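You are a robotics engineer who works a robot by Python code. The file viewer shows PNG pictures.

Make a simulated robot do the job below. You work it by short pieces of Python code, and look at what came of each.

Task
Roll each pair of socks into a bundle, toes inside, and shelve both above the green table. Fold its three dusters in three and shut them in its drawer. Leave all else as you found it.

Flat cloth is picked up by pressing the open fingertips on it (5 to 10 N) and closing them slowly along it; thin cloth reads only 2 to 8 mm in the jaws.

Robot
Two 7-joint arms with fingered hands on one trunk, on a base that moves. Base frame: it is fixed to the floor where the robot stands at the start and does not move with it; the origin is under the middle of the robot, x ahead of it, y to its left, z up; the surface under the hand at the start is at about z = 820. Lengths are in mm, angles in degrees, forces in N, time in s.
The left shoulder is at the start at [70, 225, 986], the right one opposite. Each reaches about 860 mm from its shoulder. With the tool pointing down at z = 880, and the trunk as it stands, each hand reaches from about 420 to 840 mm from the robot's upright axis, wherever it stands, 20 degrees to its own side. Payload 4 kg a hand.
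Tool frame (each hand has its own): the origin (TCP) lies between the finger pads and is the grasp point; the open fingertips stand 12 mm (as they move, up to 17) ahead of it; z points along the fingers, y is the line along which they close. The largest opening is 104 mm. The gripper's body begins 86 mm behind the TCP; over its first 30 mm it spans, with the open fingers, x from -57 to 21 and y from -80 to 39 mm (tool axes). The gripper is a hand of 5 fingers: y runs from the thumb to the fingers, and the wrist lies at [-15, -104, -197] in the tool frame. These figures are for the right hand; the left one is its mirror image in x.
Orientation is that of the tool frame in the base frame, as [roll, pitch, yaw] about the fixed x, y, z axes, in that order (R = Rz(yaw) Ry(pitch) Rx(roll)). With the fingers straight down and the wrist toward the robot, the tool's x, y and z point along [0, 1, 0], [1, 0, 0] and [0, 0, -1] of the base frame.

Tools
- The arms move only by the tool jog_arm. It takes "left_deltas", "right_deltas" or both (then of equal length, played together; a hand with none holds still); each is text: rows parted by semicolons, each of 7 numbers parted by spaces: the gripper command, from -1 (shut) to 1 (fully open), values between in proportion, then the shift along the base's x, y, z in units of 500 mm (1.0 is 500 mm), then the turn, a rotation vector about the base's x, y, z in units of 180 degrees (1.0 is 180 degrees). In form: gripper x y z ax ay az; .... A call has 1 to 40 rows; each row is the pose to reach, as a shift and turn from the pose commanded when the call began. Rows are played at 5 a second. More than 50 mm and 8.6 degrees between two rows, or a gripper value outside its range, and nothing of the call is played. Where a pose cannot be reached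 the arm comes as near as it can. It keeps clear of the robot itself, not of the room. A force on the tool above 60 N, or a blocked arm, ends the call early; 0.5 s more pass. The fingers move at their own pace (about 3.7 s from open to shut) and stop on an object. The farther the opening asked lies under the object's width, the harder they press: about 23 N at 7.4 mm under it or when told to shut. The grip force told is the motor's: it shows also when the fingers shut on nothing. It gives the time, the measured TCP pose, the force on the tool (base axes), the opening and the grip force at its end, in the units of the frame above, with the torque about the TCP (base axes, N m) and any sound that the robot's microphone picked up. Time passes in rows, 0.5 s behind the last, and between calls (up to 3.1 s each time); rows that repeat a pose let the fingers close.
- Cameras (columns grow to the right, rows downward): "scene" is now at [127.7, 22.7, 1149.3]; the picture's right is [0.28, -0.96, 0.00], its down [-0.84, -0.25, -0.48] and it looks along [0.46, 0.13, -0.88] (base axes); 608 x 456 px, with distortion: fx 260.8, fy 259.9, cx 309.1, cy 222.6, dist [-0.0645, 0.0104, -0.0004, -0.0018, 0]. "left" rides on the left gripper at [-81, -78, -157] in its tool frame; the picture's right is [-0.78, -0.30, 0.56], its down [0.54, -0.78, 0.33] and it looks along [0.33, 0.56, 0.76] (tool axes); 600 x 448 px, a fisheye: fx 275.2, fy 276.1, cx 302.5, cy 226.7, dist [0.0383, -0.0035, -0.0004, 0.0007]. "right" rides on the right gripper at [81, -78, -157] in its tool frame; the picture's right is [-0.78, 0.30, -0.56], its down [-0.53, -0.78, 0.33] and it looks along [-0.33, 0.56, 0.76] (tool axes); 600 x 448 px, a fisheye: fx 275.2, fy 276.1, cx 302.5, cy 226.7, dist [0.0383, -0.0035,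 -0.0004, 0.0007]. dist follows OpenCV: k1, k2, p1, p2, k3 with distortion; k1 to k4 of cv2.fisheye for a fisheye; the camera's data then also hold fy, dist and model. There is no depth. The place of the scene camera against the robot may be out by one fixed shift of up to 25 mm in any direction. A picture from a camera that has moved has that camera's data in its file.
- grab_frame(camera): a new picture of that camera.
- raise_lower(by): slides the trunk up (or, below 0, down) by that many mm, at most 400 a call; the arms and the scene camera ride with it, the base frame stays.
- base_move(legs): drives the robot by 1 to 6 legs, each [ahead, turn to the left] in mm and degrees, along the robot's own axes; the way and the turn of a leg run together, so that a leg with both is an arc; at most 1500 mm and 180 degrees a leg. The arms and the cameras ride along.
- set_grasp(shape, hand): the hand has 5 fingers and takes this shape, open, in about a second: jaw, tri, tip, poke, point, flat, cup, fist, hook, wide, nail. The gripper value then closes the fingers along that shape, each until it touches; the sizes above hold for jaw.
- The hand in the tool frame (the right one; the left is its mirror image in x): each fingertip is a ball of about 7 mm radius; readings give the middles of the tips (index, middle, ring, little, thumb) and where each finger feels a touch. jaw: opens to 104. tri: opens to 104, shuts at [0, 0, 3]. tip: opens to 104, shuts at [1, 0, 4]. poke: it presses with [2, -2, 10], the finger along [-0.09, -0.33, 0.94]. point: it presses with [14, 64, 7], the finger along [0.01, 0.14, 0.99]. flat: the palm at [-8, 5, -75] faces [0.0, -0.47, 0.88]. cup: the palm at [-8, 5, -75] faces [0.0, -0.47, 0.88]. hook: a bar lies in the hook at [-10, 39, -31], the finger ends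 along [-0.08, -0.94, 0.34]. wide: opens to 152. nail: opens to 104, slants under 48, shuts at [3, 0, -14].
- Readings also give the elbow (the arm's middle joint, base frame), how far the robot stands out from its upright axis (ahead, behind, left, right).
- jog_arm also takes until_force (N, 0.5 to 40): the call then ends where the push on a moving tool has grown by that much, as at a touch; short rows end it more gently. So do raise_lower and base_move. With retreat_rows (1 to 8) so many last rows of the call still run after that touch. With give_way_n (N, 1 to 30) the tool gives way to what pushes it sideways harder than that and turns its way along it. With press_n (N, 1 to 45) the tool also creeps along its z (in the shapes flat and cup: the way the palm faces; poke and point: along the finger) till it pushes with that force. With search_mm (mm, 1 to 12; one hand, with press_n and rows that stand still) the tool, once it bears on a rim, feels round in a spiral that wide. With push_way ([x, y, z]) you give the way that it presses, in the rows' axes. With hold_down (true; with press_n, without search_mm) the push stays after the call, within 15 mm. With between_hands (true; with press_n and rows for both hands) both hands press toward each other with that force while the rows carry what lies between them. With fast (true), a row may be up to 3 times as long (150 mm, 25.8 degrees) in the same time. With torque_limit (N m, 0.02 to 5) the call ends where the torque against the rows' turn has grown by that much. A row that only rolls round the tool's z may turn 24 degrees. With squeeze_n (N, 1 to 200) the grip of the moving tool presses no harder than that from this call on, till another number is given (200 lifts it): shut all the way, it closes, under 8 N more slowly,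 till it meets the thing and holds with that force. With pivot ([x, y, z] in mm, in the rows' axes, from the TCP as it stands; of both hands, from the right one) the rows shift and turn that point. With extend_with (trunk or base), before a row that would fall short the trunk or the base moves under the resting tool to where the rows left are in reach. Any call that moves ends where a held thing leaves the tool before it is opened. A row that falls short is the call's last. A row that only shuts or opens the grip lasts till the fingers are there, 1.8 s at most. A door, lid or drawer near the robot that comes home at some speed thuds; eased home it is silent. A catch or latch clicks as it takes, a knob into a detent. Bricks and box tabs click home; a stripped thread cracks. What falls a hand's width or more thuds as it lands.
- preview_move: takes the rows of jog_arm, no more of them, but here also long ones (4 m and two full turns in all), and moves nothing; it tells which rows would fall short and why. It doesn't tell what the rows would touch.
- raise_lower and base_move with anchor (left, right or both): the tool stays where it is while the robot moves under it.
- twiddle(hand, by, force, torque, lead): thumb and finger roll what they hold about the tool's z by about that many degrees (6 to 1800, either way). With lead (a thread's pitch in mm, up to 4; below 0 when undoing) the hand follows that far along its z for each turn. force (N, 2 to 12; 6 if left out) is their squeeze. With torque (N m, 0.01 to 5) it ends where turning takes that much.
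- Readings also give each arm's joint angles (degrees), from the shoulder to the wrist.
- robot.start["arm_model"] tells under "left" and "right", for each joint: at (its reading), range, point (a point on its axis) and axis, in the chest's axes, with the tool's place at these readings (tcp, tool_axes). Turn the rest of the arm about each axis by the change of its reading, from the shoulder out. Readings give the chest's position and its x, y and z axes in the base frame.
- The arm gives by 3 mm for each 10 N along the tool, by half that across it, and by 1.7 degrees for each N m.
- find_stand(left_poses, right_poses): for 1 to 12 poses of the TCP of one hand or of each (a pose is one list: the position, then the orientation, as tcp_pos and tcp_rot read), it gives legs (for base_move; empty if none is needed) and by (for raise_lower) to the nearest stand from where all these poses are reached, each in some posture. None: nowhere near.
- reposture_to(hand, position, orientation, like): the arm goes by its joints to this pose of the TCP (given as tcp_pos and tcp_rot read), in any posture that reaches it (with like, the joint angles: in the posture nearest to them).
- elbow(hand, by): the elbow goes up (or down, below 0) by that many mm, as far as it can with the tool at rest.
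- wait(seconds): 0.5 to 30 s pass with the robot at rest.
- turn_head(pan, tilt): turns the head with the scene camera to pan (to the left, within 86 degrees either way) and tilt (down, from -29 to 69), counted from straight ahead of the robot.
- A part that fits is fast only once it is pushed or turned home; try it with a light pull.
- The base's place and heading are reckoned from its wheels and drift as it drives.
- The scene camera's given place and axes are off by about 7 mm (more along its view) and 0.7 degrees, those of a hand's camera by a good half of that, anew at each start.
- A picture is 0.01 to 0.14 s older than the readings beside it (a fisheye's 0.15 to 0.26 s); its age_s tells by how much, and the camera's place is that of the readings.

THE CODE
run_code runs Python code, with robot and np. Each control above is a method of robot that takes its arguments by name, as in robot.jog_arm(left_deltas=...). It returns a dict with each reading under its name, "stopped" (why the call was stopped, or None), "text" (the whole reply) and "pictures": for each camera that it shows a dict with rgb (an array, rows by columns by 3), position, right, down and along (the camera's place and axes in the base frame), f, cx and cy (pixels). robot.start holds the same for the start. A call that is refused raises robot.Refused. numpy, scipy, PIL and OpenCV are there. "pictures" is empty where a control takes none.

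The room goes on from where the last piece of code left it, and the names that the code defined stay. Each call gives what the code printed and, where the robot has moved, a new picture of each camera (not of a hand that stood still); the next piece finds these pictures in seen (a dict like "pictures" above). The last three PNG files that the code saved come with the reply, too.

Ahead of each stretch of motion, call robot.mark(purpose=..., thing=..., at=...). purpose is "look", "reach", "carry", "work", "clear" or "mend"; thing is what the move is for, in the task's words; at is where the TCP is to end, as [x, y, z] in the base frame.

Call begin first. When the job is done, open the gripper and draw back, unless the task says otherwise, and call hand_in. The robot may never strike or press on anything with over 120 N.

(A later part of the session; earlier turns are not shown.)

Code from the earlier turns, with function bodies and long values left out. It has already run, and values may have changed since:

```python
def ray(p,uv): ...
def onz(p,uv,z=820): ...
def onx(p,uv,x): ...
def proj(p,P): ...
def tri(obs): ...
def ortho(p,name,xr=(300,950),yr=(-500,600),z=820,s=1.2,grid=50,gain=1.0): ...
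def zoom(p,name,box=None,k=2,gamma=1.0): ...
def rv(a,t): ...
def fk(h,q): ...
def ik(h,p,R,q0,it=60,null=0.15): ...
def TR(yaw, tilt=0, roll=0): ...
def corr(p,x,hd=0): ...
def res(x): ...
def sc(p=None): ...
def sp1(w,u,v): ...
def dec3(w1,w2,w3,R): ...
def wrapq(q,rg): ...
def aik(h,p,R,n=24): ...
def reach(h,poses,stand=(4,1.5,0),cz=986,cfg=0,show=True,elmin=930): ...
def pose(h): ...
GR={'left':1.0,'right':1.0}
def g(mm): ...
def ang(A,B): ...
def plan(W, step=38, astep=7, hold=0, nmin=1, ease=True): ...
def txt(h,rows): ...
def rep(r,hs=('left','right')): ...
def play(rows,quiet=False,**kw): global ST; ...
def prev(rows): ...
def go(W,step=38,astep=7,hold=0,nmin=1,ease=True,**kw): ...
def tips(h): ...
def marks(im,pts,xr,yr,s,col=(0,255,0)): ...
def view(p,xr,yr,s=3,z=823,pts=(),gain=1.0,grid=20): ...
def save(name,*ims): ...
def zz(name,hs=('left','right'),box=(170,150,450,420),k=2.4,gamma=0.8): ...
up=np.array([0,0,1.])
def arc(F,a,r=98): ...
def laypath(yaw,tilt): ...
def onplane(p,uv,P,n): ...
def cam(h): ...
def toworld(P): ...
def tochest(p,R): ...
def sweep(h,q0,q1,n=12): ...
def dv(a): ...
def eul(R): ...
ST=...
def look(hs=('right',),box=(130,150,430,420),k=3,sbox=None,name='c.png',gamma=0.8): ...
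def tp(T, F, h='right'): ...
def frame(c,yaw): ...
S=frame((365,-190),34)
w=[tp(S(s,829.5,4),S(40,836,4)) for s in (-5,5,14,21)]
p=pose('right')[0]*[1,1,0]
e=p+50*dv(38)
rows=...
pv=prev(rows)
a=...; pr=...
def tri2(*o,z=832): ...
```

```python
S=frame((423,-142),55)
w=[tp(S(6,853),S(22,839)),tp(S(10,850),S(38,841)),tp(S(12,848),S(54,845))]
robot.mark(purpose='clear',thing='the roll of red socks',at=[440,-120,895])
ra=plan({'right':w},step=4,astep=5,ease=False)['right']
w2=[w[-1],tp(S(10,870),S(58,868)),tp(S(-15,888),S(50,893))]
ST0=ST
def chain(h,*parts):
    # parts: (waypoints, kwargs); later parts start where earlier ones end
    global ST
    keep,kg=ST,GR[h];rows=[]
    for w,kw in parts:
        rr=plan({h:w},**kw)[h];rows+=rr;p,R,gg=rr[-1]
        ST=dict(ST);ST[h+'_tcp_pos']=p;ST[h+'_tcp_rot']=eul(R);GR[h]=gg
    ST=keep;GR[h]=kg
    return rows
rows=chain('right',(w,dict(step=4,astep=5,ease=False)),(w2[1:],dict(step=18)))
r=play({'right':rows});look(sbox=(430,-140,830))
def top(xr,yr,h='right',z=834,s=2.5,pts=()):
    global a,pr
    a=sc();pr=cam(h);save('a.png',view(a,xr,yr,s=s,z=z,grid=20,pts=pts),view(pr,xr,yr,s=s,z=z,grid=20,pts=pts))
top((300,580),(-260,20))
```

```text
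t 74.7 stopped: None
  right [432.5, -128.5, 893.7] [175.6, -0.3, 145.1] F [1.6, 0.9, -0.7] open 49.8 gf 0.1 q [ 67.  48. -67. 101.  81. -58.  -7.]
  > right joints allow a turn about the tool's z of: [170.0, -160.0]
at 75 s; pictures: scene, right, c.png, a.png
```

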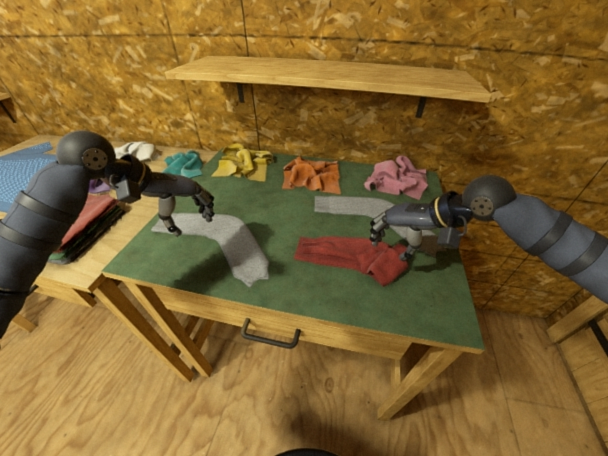

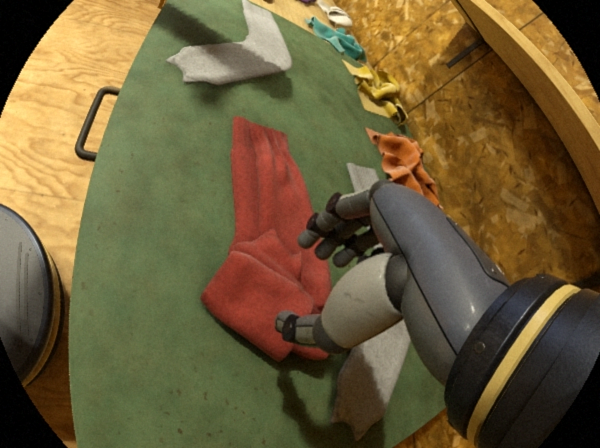

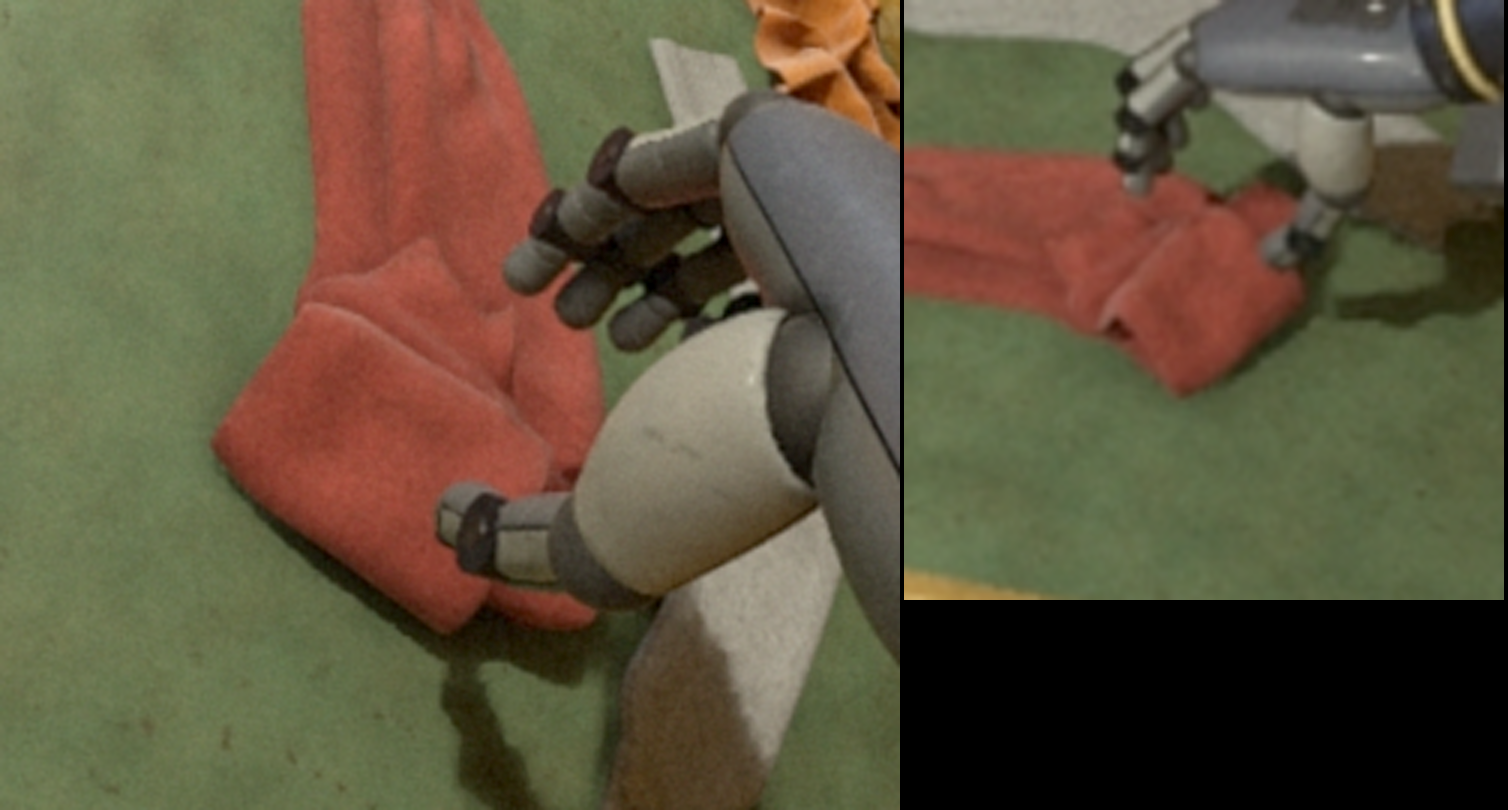

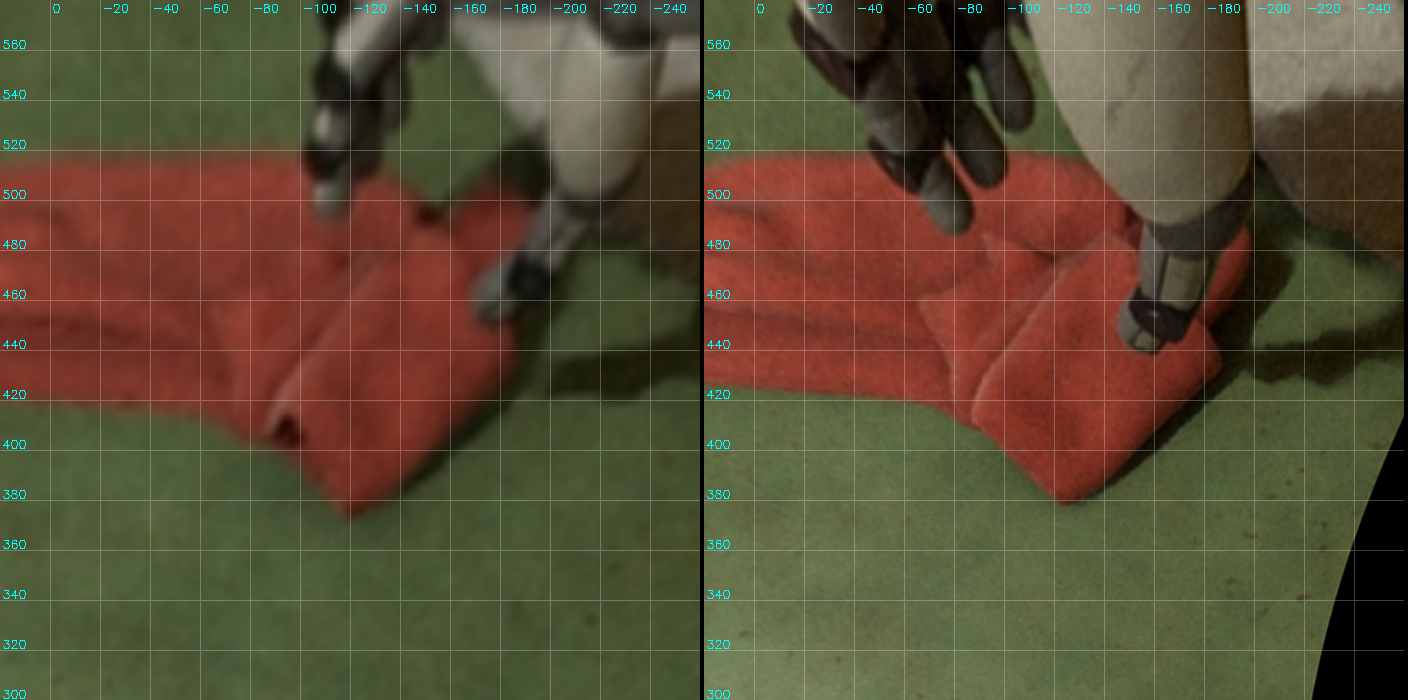

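```python
def flip_grab(c,yaw,sF=38,zF=838,h='right',gap=20,sq=10,sT=-16,via=None,shut=2,zT=829.7):
    S=frame(c,yaw)
    robot.mark(purpose='reach',thing=THING,at=list(S((sF+sT)/2,836)))
    r=go({h:(via or [])+[tp(S(sT-12,zT+32),S(sF-4,zF+32)),tp(S(sT-4,zT+9),S(sF-1,zF+10)),tp(S(sT,zT),S(sF,zF))]},step=17,quiet=True)
    if r['stopped']: return r
    robot.mark(purpose='work',thing=THING,at=list(S(sF-gap/2,836)))
    w=[tp(S(s,zT+0.3),S(sF,zF)) for s in np.linspace(sT,sF-gap,5)[1:]]
    w[-1]=(w[-1][0],w[-1][1],g(shut))
    return go({h:w},step=2.7,ease=False,hold=1,squeeze_n=sq)
THING='the roll of red socks'
r=flip_grab((414,-160),49,sF=40,zF=838)
print(tips('right'));look(sbox=pose('right')[0])
```

```text
t 78.6 stopped: None
  right [432.3, -138.1, 839.1] [158.1, -0.1, 138.9] F [0.0, -0.9, 5.4] open 1.1 gf 0.1 q [ 52.  56. -67. 106.  73. -28.  -6.]
  > right_touch: [-, -, -, -, [4.0, -18.5, 12.3]]
  > right joints allow a turn about the tool's z of: [0.0, 0.0]
[[ 435.1 -125.8  838.1]
 [ 447.3 -137.5  838.4]
 [ 455.7 -153.6  839. ]
 [ 463.3 -168.2  851.5]
 [ 424.3 -147.9  829.8]]
at 80 s; pictures: scene, right, c.png
```

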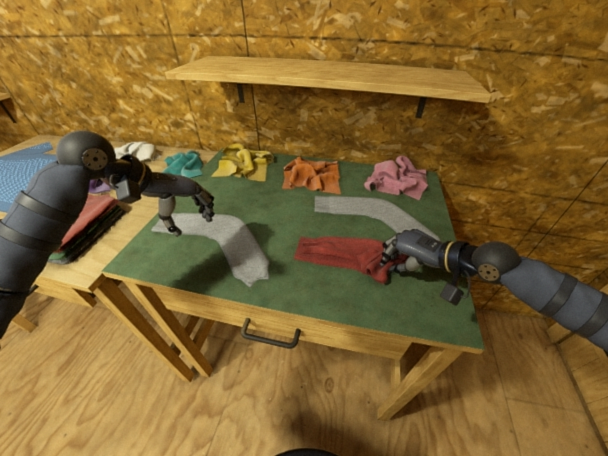

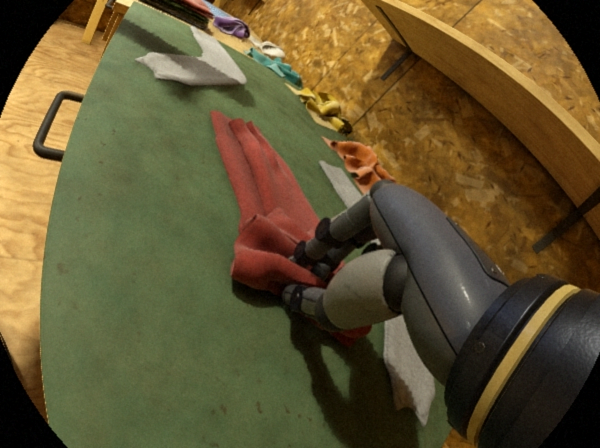

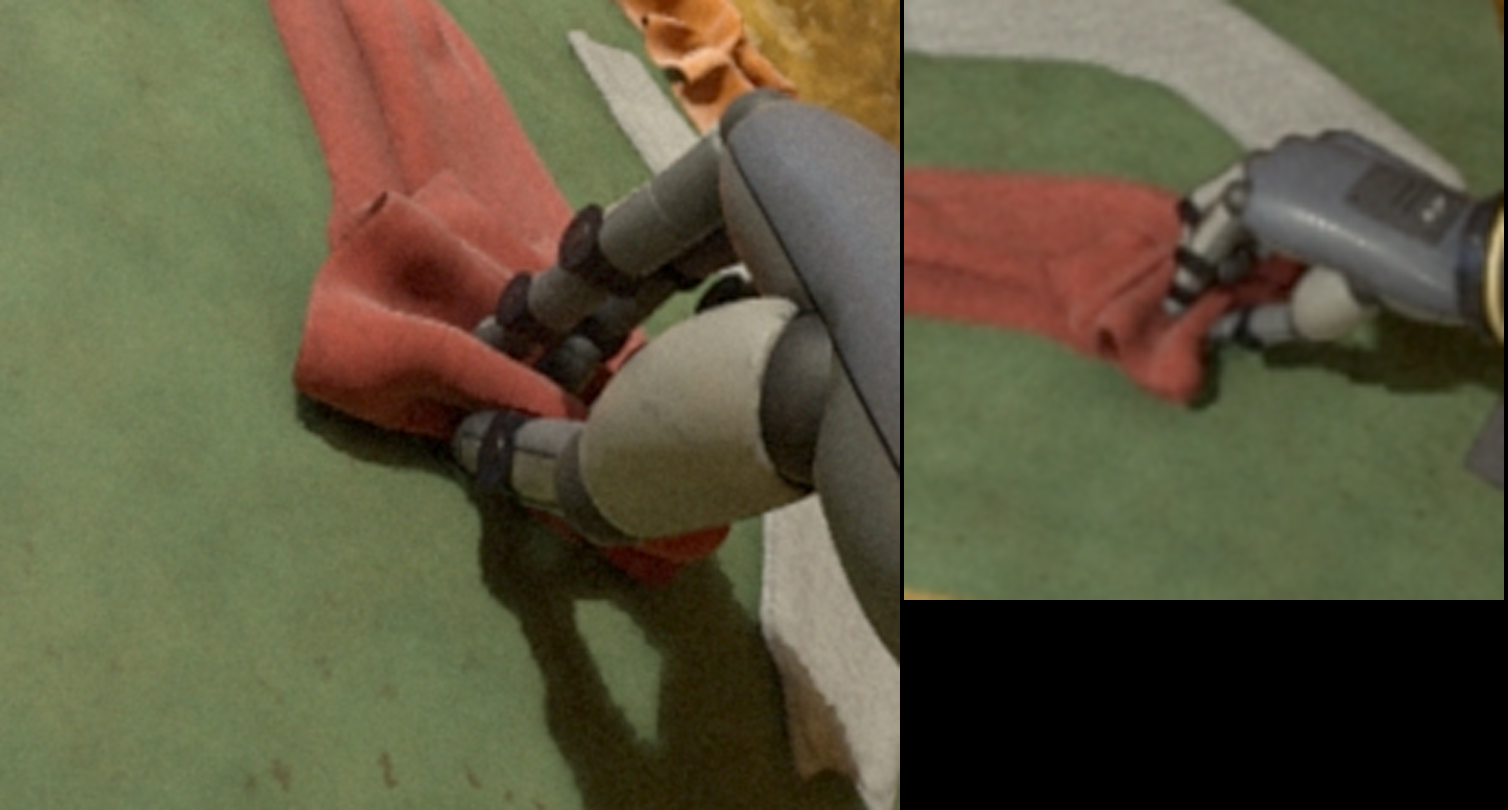

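```python
def flip_turn(e,yaw1,h='right',zt=864,ze=851,tilt=55,grip=-1,dry=False):
    p,R=pose(h);p=p*[1,1,0];e=np.array([e[0],e[1],0.]);y0=np.degrees(np.arctan2(R[1,1],R[0,1]));dy=yaw1-y0
    rows=plan({h:[(p+(e-p)*0.08+up*(zt-10),TR(y0+0.05*dy,0),grip),(p+(e-p)*0.4+up*zt,TR(y0+0.4*dy,tilt*0.47),None),(p+(e-p)*0.84+up*(zt-3),TR(y0+0.85*dy,tilt*0.86),None),(e+up*ze,TR(yaw1,tilt),None)]},step=15,astep=7)
    pv=prev(rows)
    if 'every row' in pv['text'] and not dry:
        robot.mark(purpose='work',thing=THING,at=list(e+up*ze))
        return play(rows)
r=flip_turn((462,-94),76)
print(tips('right'));look(sbox=pose('right')[0]);top((340,600),(-220,60))
```

```text
14 rows: every row is in reach
right fingertips at the last pose, as now bent (base frame): [[456.0, -93.0, 840.0], [473.0, -96.0, 839.0], [490.0, -101.0, 846.0], [507.0, -95.0, 854.0], [460.0, -105.0, 857.0]]
t 83.0 stopped: None
  right [462.5, -94.7, 848.4] [-124.8, 0.1, 165.9] F [-1.2, -2.2, 2.2] open 0.0 gf 9.7 q [  82.   -0.  -90.   44.   75. -100.  -32.]
  > right joints allow a turn about the tool's z of: [120.0, -20.0]
[[ 455.9  -92.7  839.4]
 [ 472.8  -98.2  841.1]
 [ 489.2 -102.5  846.6]
 [ 506.9  -95.1  854.4]
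 [ 459.3 -105.   857.2]]
at 83 s; pictures: scene, right, c.png, a.png
```

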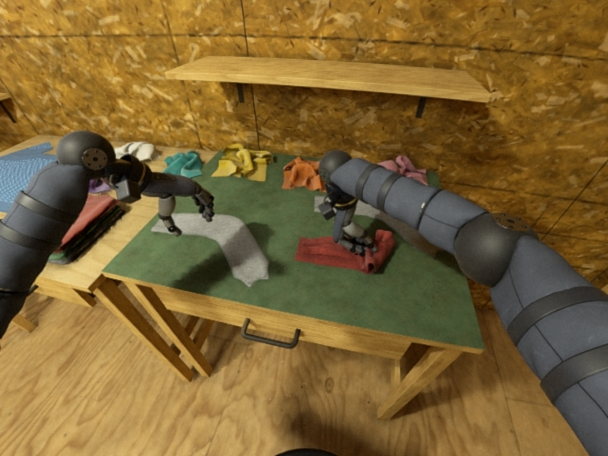

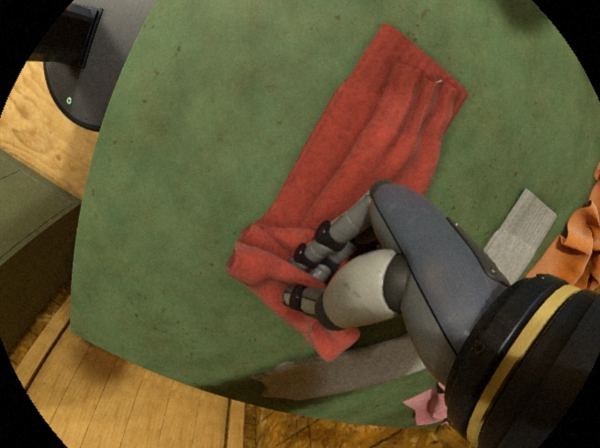

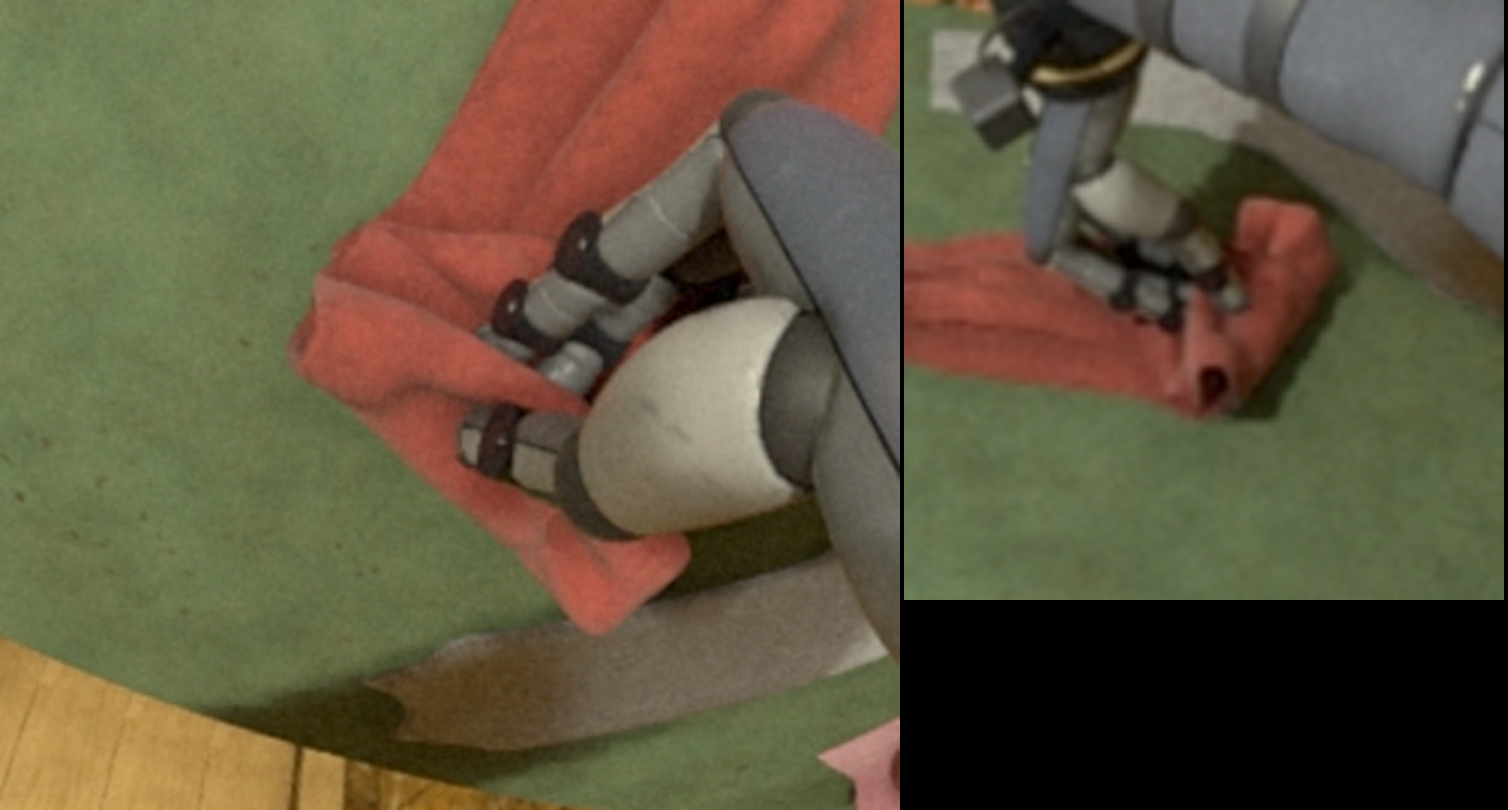

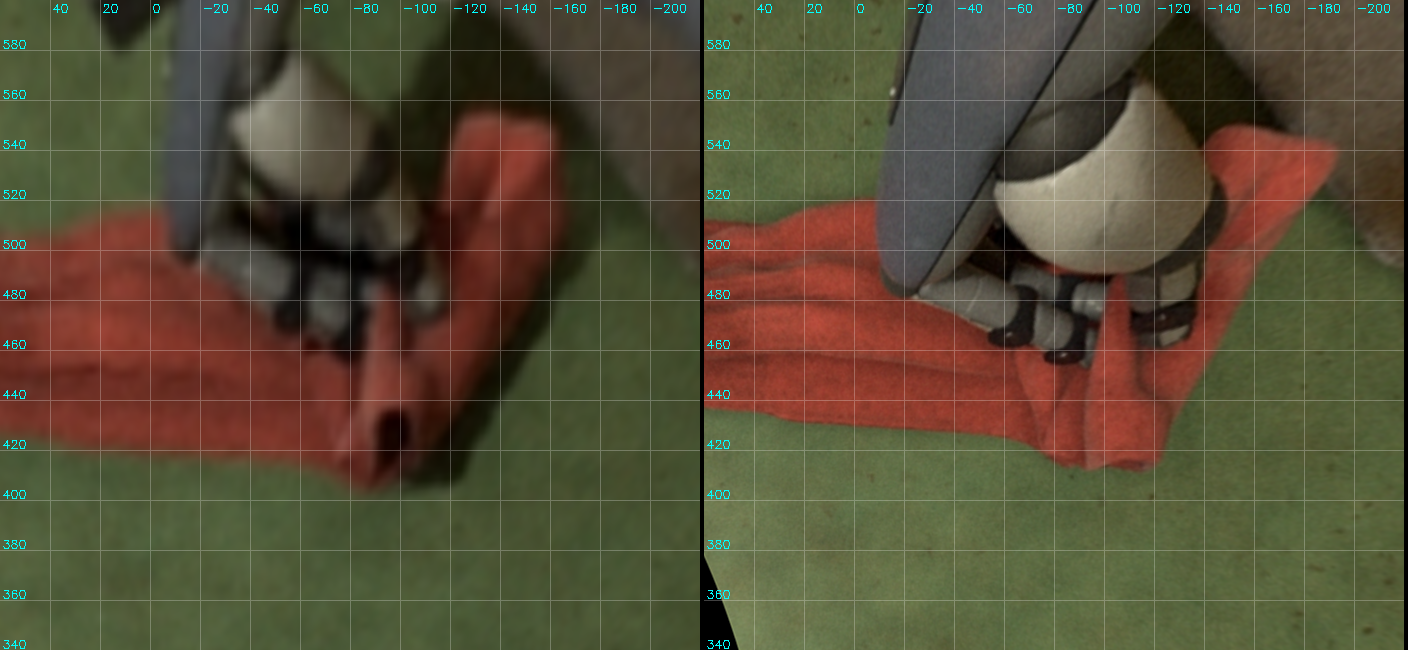

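```python
def flip_release(c,yaw,h='right',z=858,zf=844,extra=(),out=True):
    S=frame(c,yaw)
    w=[tp(S(4,z),S(21,zf)),tp(S(7,z-3),S(36,zf+3)),tp(S(9,z-6),S(52,zf+8))]
    parts=([(list(extra),dict(step=10,ease=False))] if extra else [])+[(w,dict(step=4.5,astep=6,ease=False)),([tp(S(8,z+16),S(58,z+18)),tp(S(-15,z+34),S(50,z+40))],dict(step=18))]
    return chain(h,*parts)
rows=flip_release((463,-87),84,extra=[((464,-77,851),TR(84,55),None)])
pv=prev({'right':rows})
if 'every row' in pv['text']:
    robot.mark(purpose='work',thing=THING,at=list(rows[-1][0]))
    r=play({'right':rows});look(sbox=(465,-80,830));top((340,600),(-180,100))
```

```text
17 rows: every row is in reach
right fingertips at the last pose, as now bent (base frame): [[458.0, -61.0, 894.0], [476.0, -64.0, 895.0], [493.0, -71.0, 897.0], [507.0, -74.0, 910.0], [462.0, -82.0, 893.0]]
t 86.7 stopped: None
  right [464.5, -69.7, 898.8] [174.7, -0.2, 174.0] F [0.1, 2.1, -1.3] open 49.4 gf 0.0 q [ 69.  30. -62.  76.  98. -71. -46.]
  > right joints allow a turn about the tool's z of: [220.0, -80.0]
at 87 s; pictures: scene, right, c.png, a.png
```

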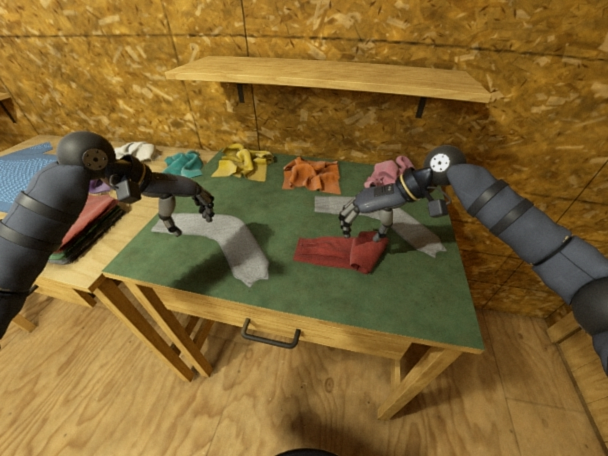

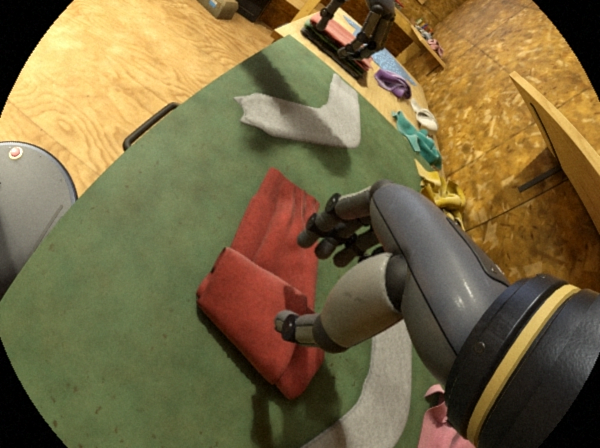

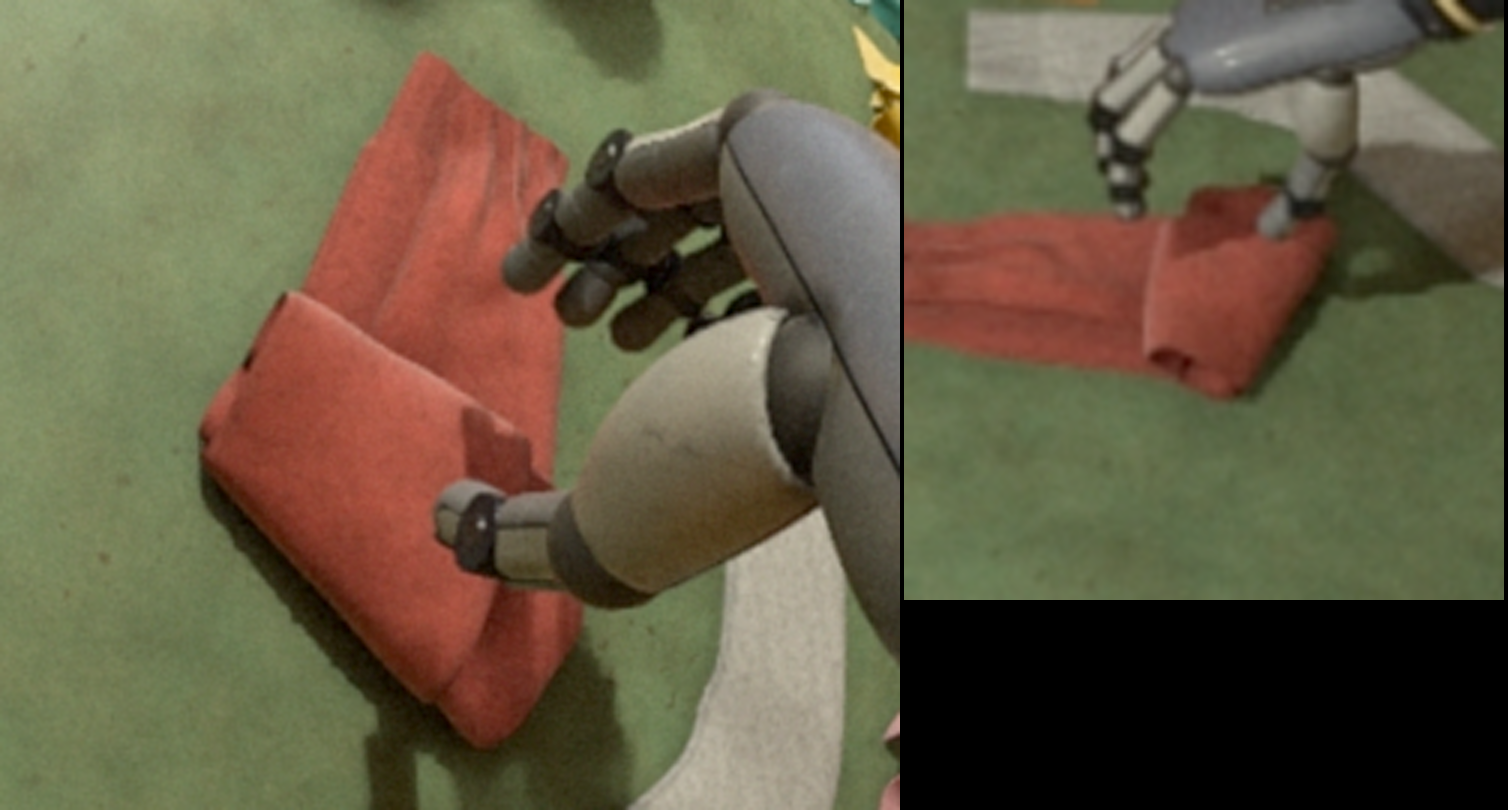

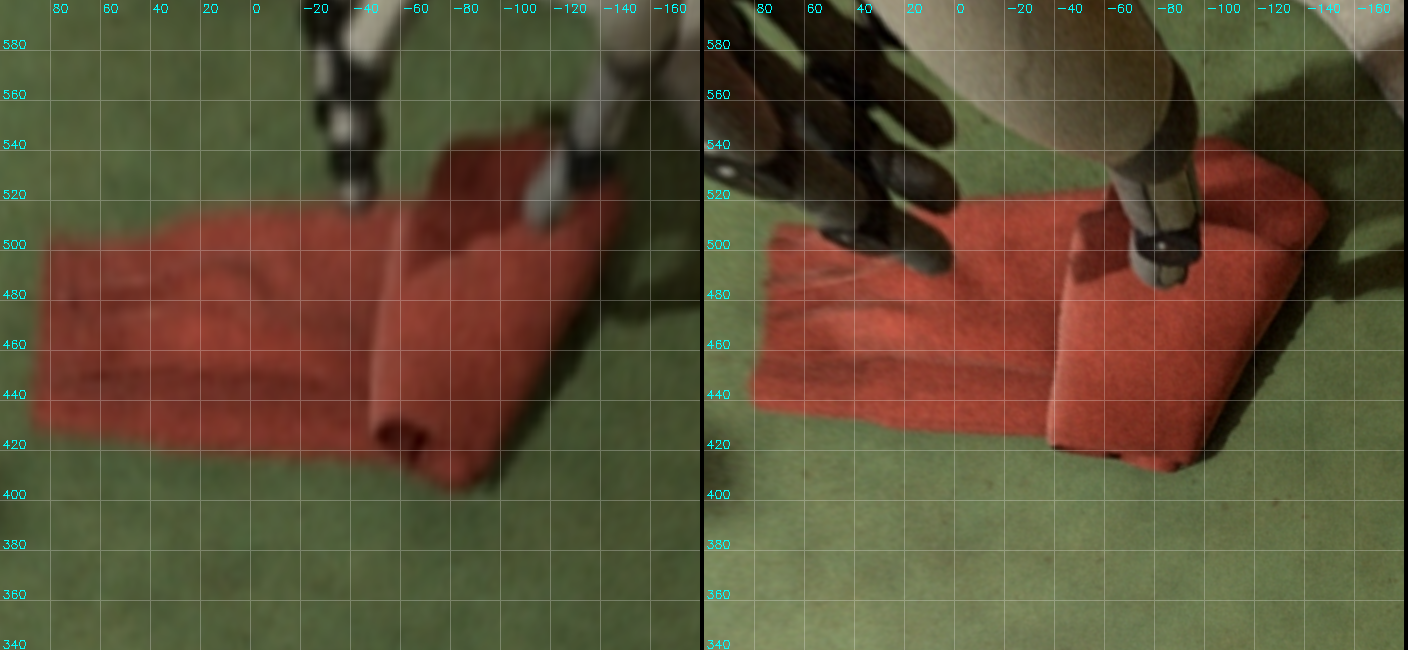

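```python
robot.mark(purpose='reach',thing=THING,at=[464,-70,899])
ST=robot.base_move(legs=[[110,0]],anchor='right');rep(ST);print(ST['robot x, y, heading'])
top((340,600),(-180,100))
```

```text
t 89.5 stopped: None
  left [531.2, 300.2, 939.6] [180.0, 0.2, 49.6] F [0.4, 0.8, -1.3] open 52.4 gf 0.1 q [ 44.  52. -22. 101.  75. -84. -12.]
  right [464.8, -70.0, 897.9] [174.8, -0.2, 174.0] F [1.0, 0.6, 0.0] open 49.4 gf 0.1 q [ 64.  43. -63. 106.  94. -66. -29.]
[-20.8, 0.3, 0.4]
at 90 s; pictures: scene, left, a.png
```

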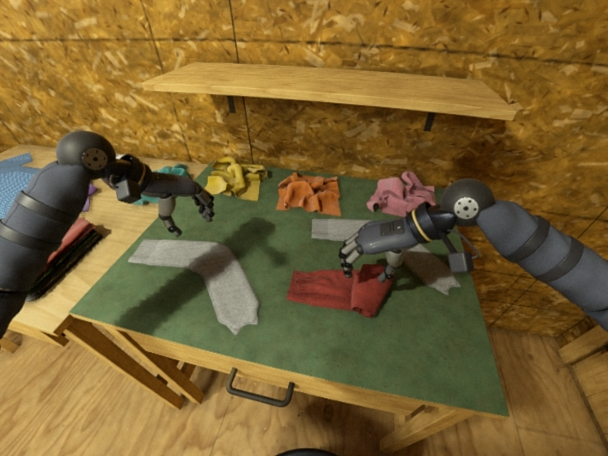

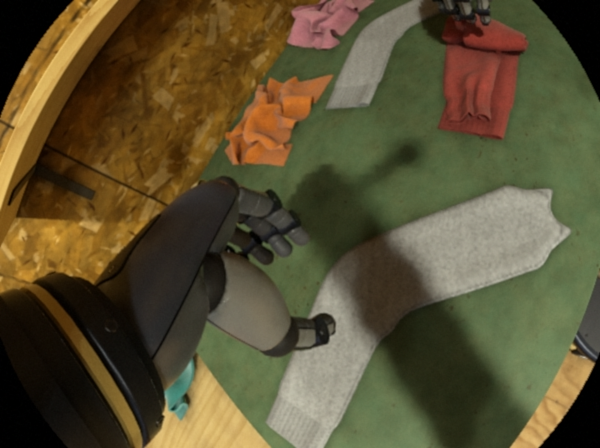

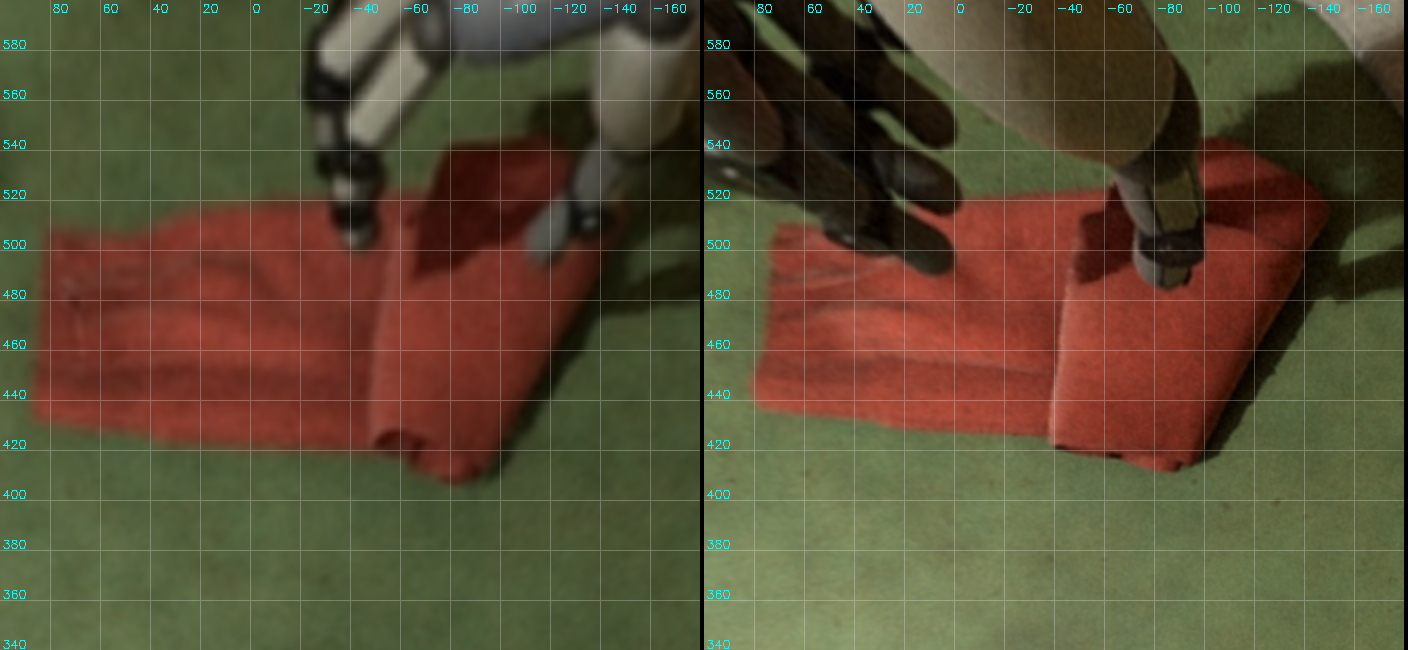

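```python
r=flip_grab((468,-121),72,sF=46,zF=840,gap=22,shut=0)
if not r['stopped']:
    look(sbox=pose('right')[0],name='b.png')
    r=flip_turn((478,-22),84,zt=870,ze=853)
    print(tips('right'));look(sbox=pose('right')[0]);top((340,600),(-160,120))
```

```text
t 93.8 stopped: None
  right [478.6, -89.1, 840.4] [155.8, 0.1, 162.1] F [-0.4, -1.3, 9.1] open 7.2 gf 7.5 q [ 43.  51. -56. 106.  99. -40. -43.]
  > right joints allow a turn about the tool's z of: [10.0, -160.0]
14 rows: every row is in reach
right fingertips at the last pose, as now bent (base frame): [[472.0, -20.0, 837.0], [489.0, -20.0, 836.0], [506.0, -24.0, 845.0], [521.0, -14.0, 851.0], [478.0, -32.0, 857.0]]
t 98.0 stopped: None
  right [477.7, -22.4, 849.1] [-124.8, 0.2, 173.9] F [-0.3, -2.7, 2.2] open 3.0 gf 9.2 q [  81.    0.  -91.   70.   77. -104.  -14.]
  > right joints allow a turn about the tool's z of: [100.0, -50.0]
[[472.5 -21.1 839.1]
 [488.  -21.8 838.8]
 [504.4 -23.4 846.5]
 [520.2 -15.3 853. ]
 [476.5 -30.8 856.8]]
at 101 s; pictures: scene, right, b.png, c.png, a.png
```

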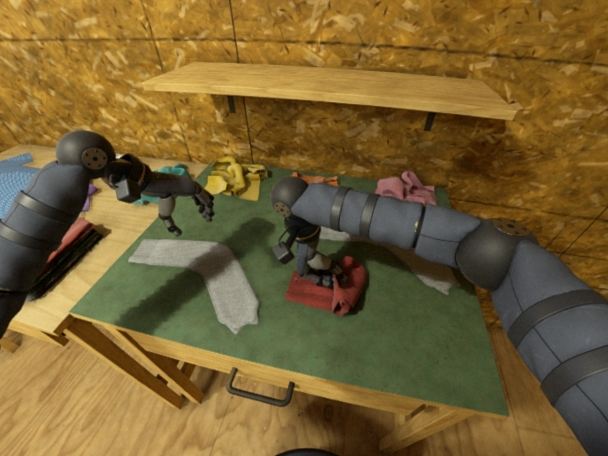

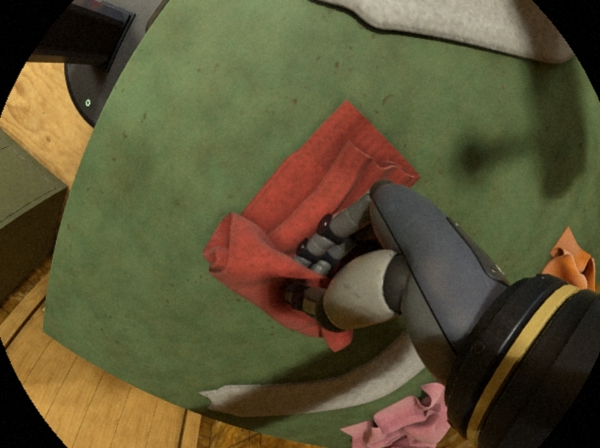

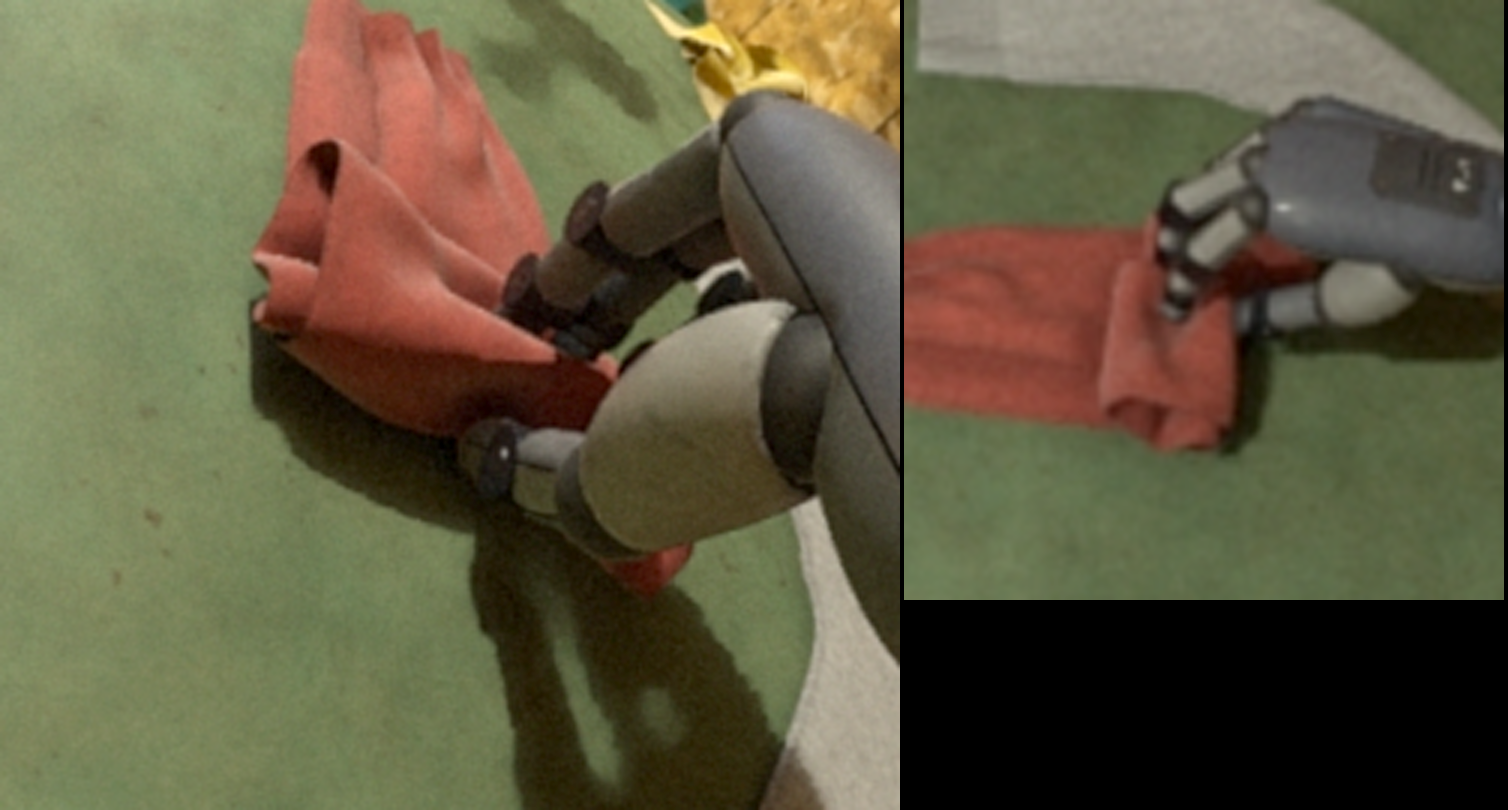

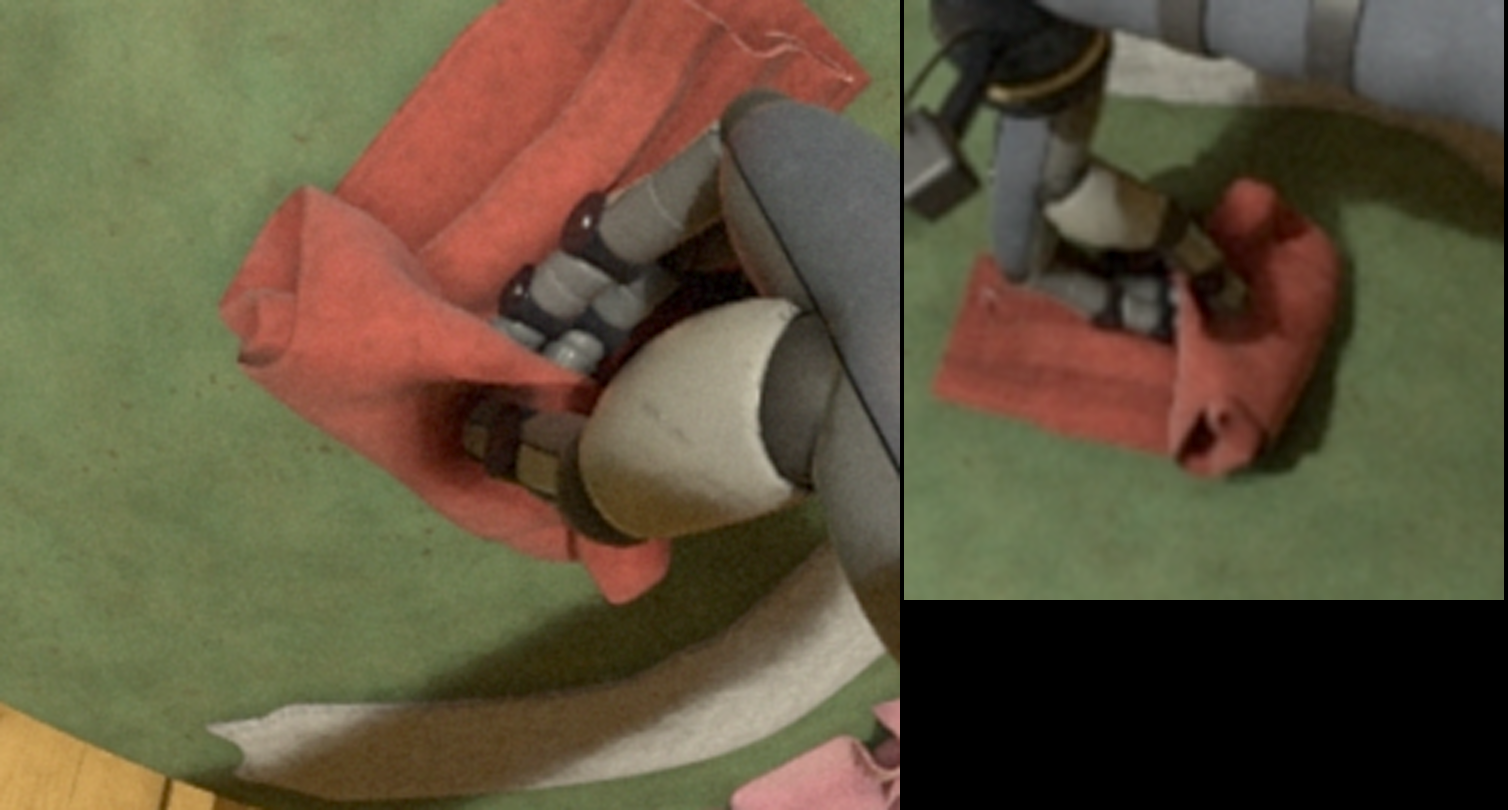

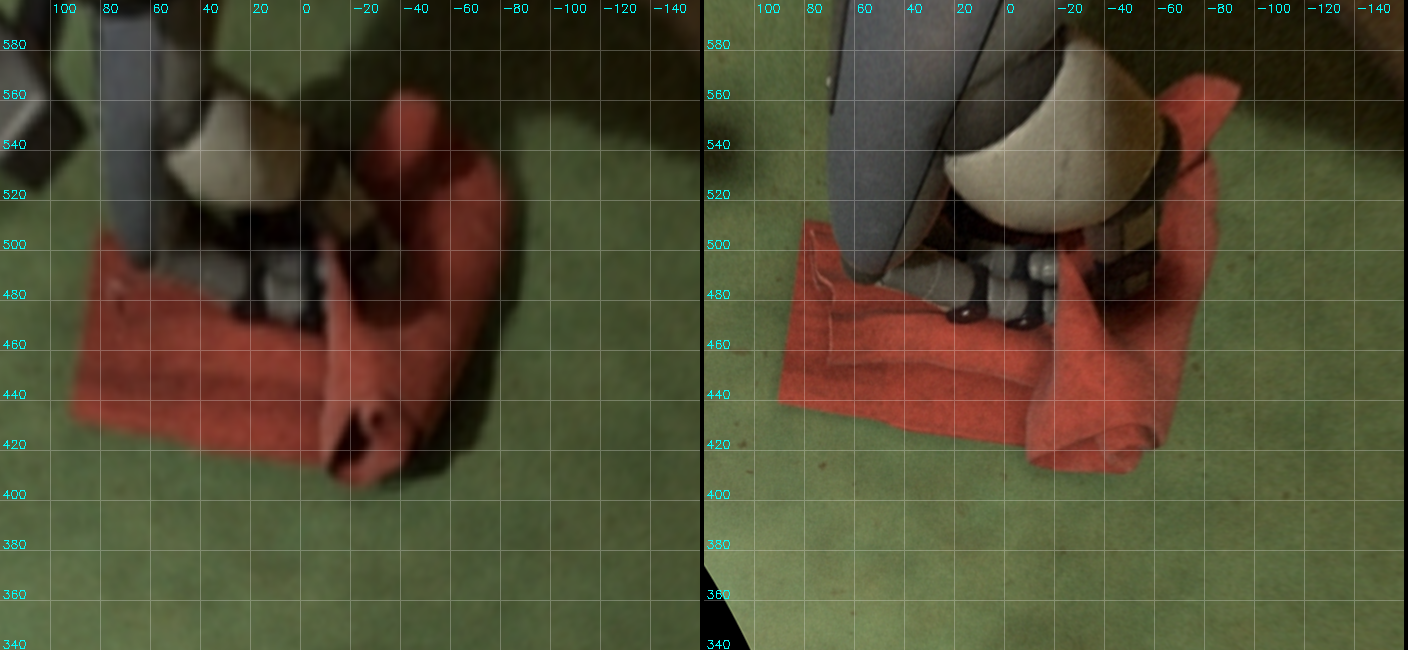

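```python
rows=flip_release((477,-19),86,z=859,zf=845,extra=[((477,-10,852),TR(86,55),None)])
pv=prev({'right':rows})
if 'every row' in pv['text']:
    robot.mark(purpose='work',thing=THING,at=list(rows[-1][0]))
    r=play({'right':rows});look(sbox=(470,0,830));top((360,600),(-130,130))
```

```text
17 rows: every row is in reach
right fingertips at the last pose, as now bent (base frame): [[473.0, 8.0, 895.0], [490.0, 7.0, 895.0], [505.0, -1.0, 899.0], [520.0, -2.0, 911.0], [478.0, -12.0, 895.0]]
t 109.1 stopped: None
  right [478.6, -1.4, 899.1] [175.0, -0.3, 176.2] F [-0.8, 1.9, -1.4] open 50.2 gf 0.0 q [ 65.  30. -63.  99.  89. -68. -27.]
  > right joints allow a turn about the tool's z of: [180.0, -150.0]
at 109 s; pictures: scene, right, c.png, a.png
```

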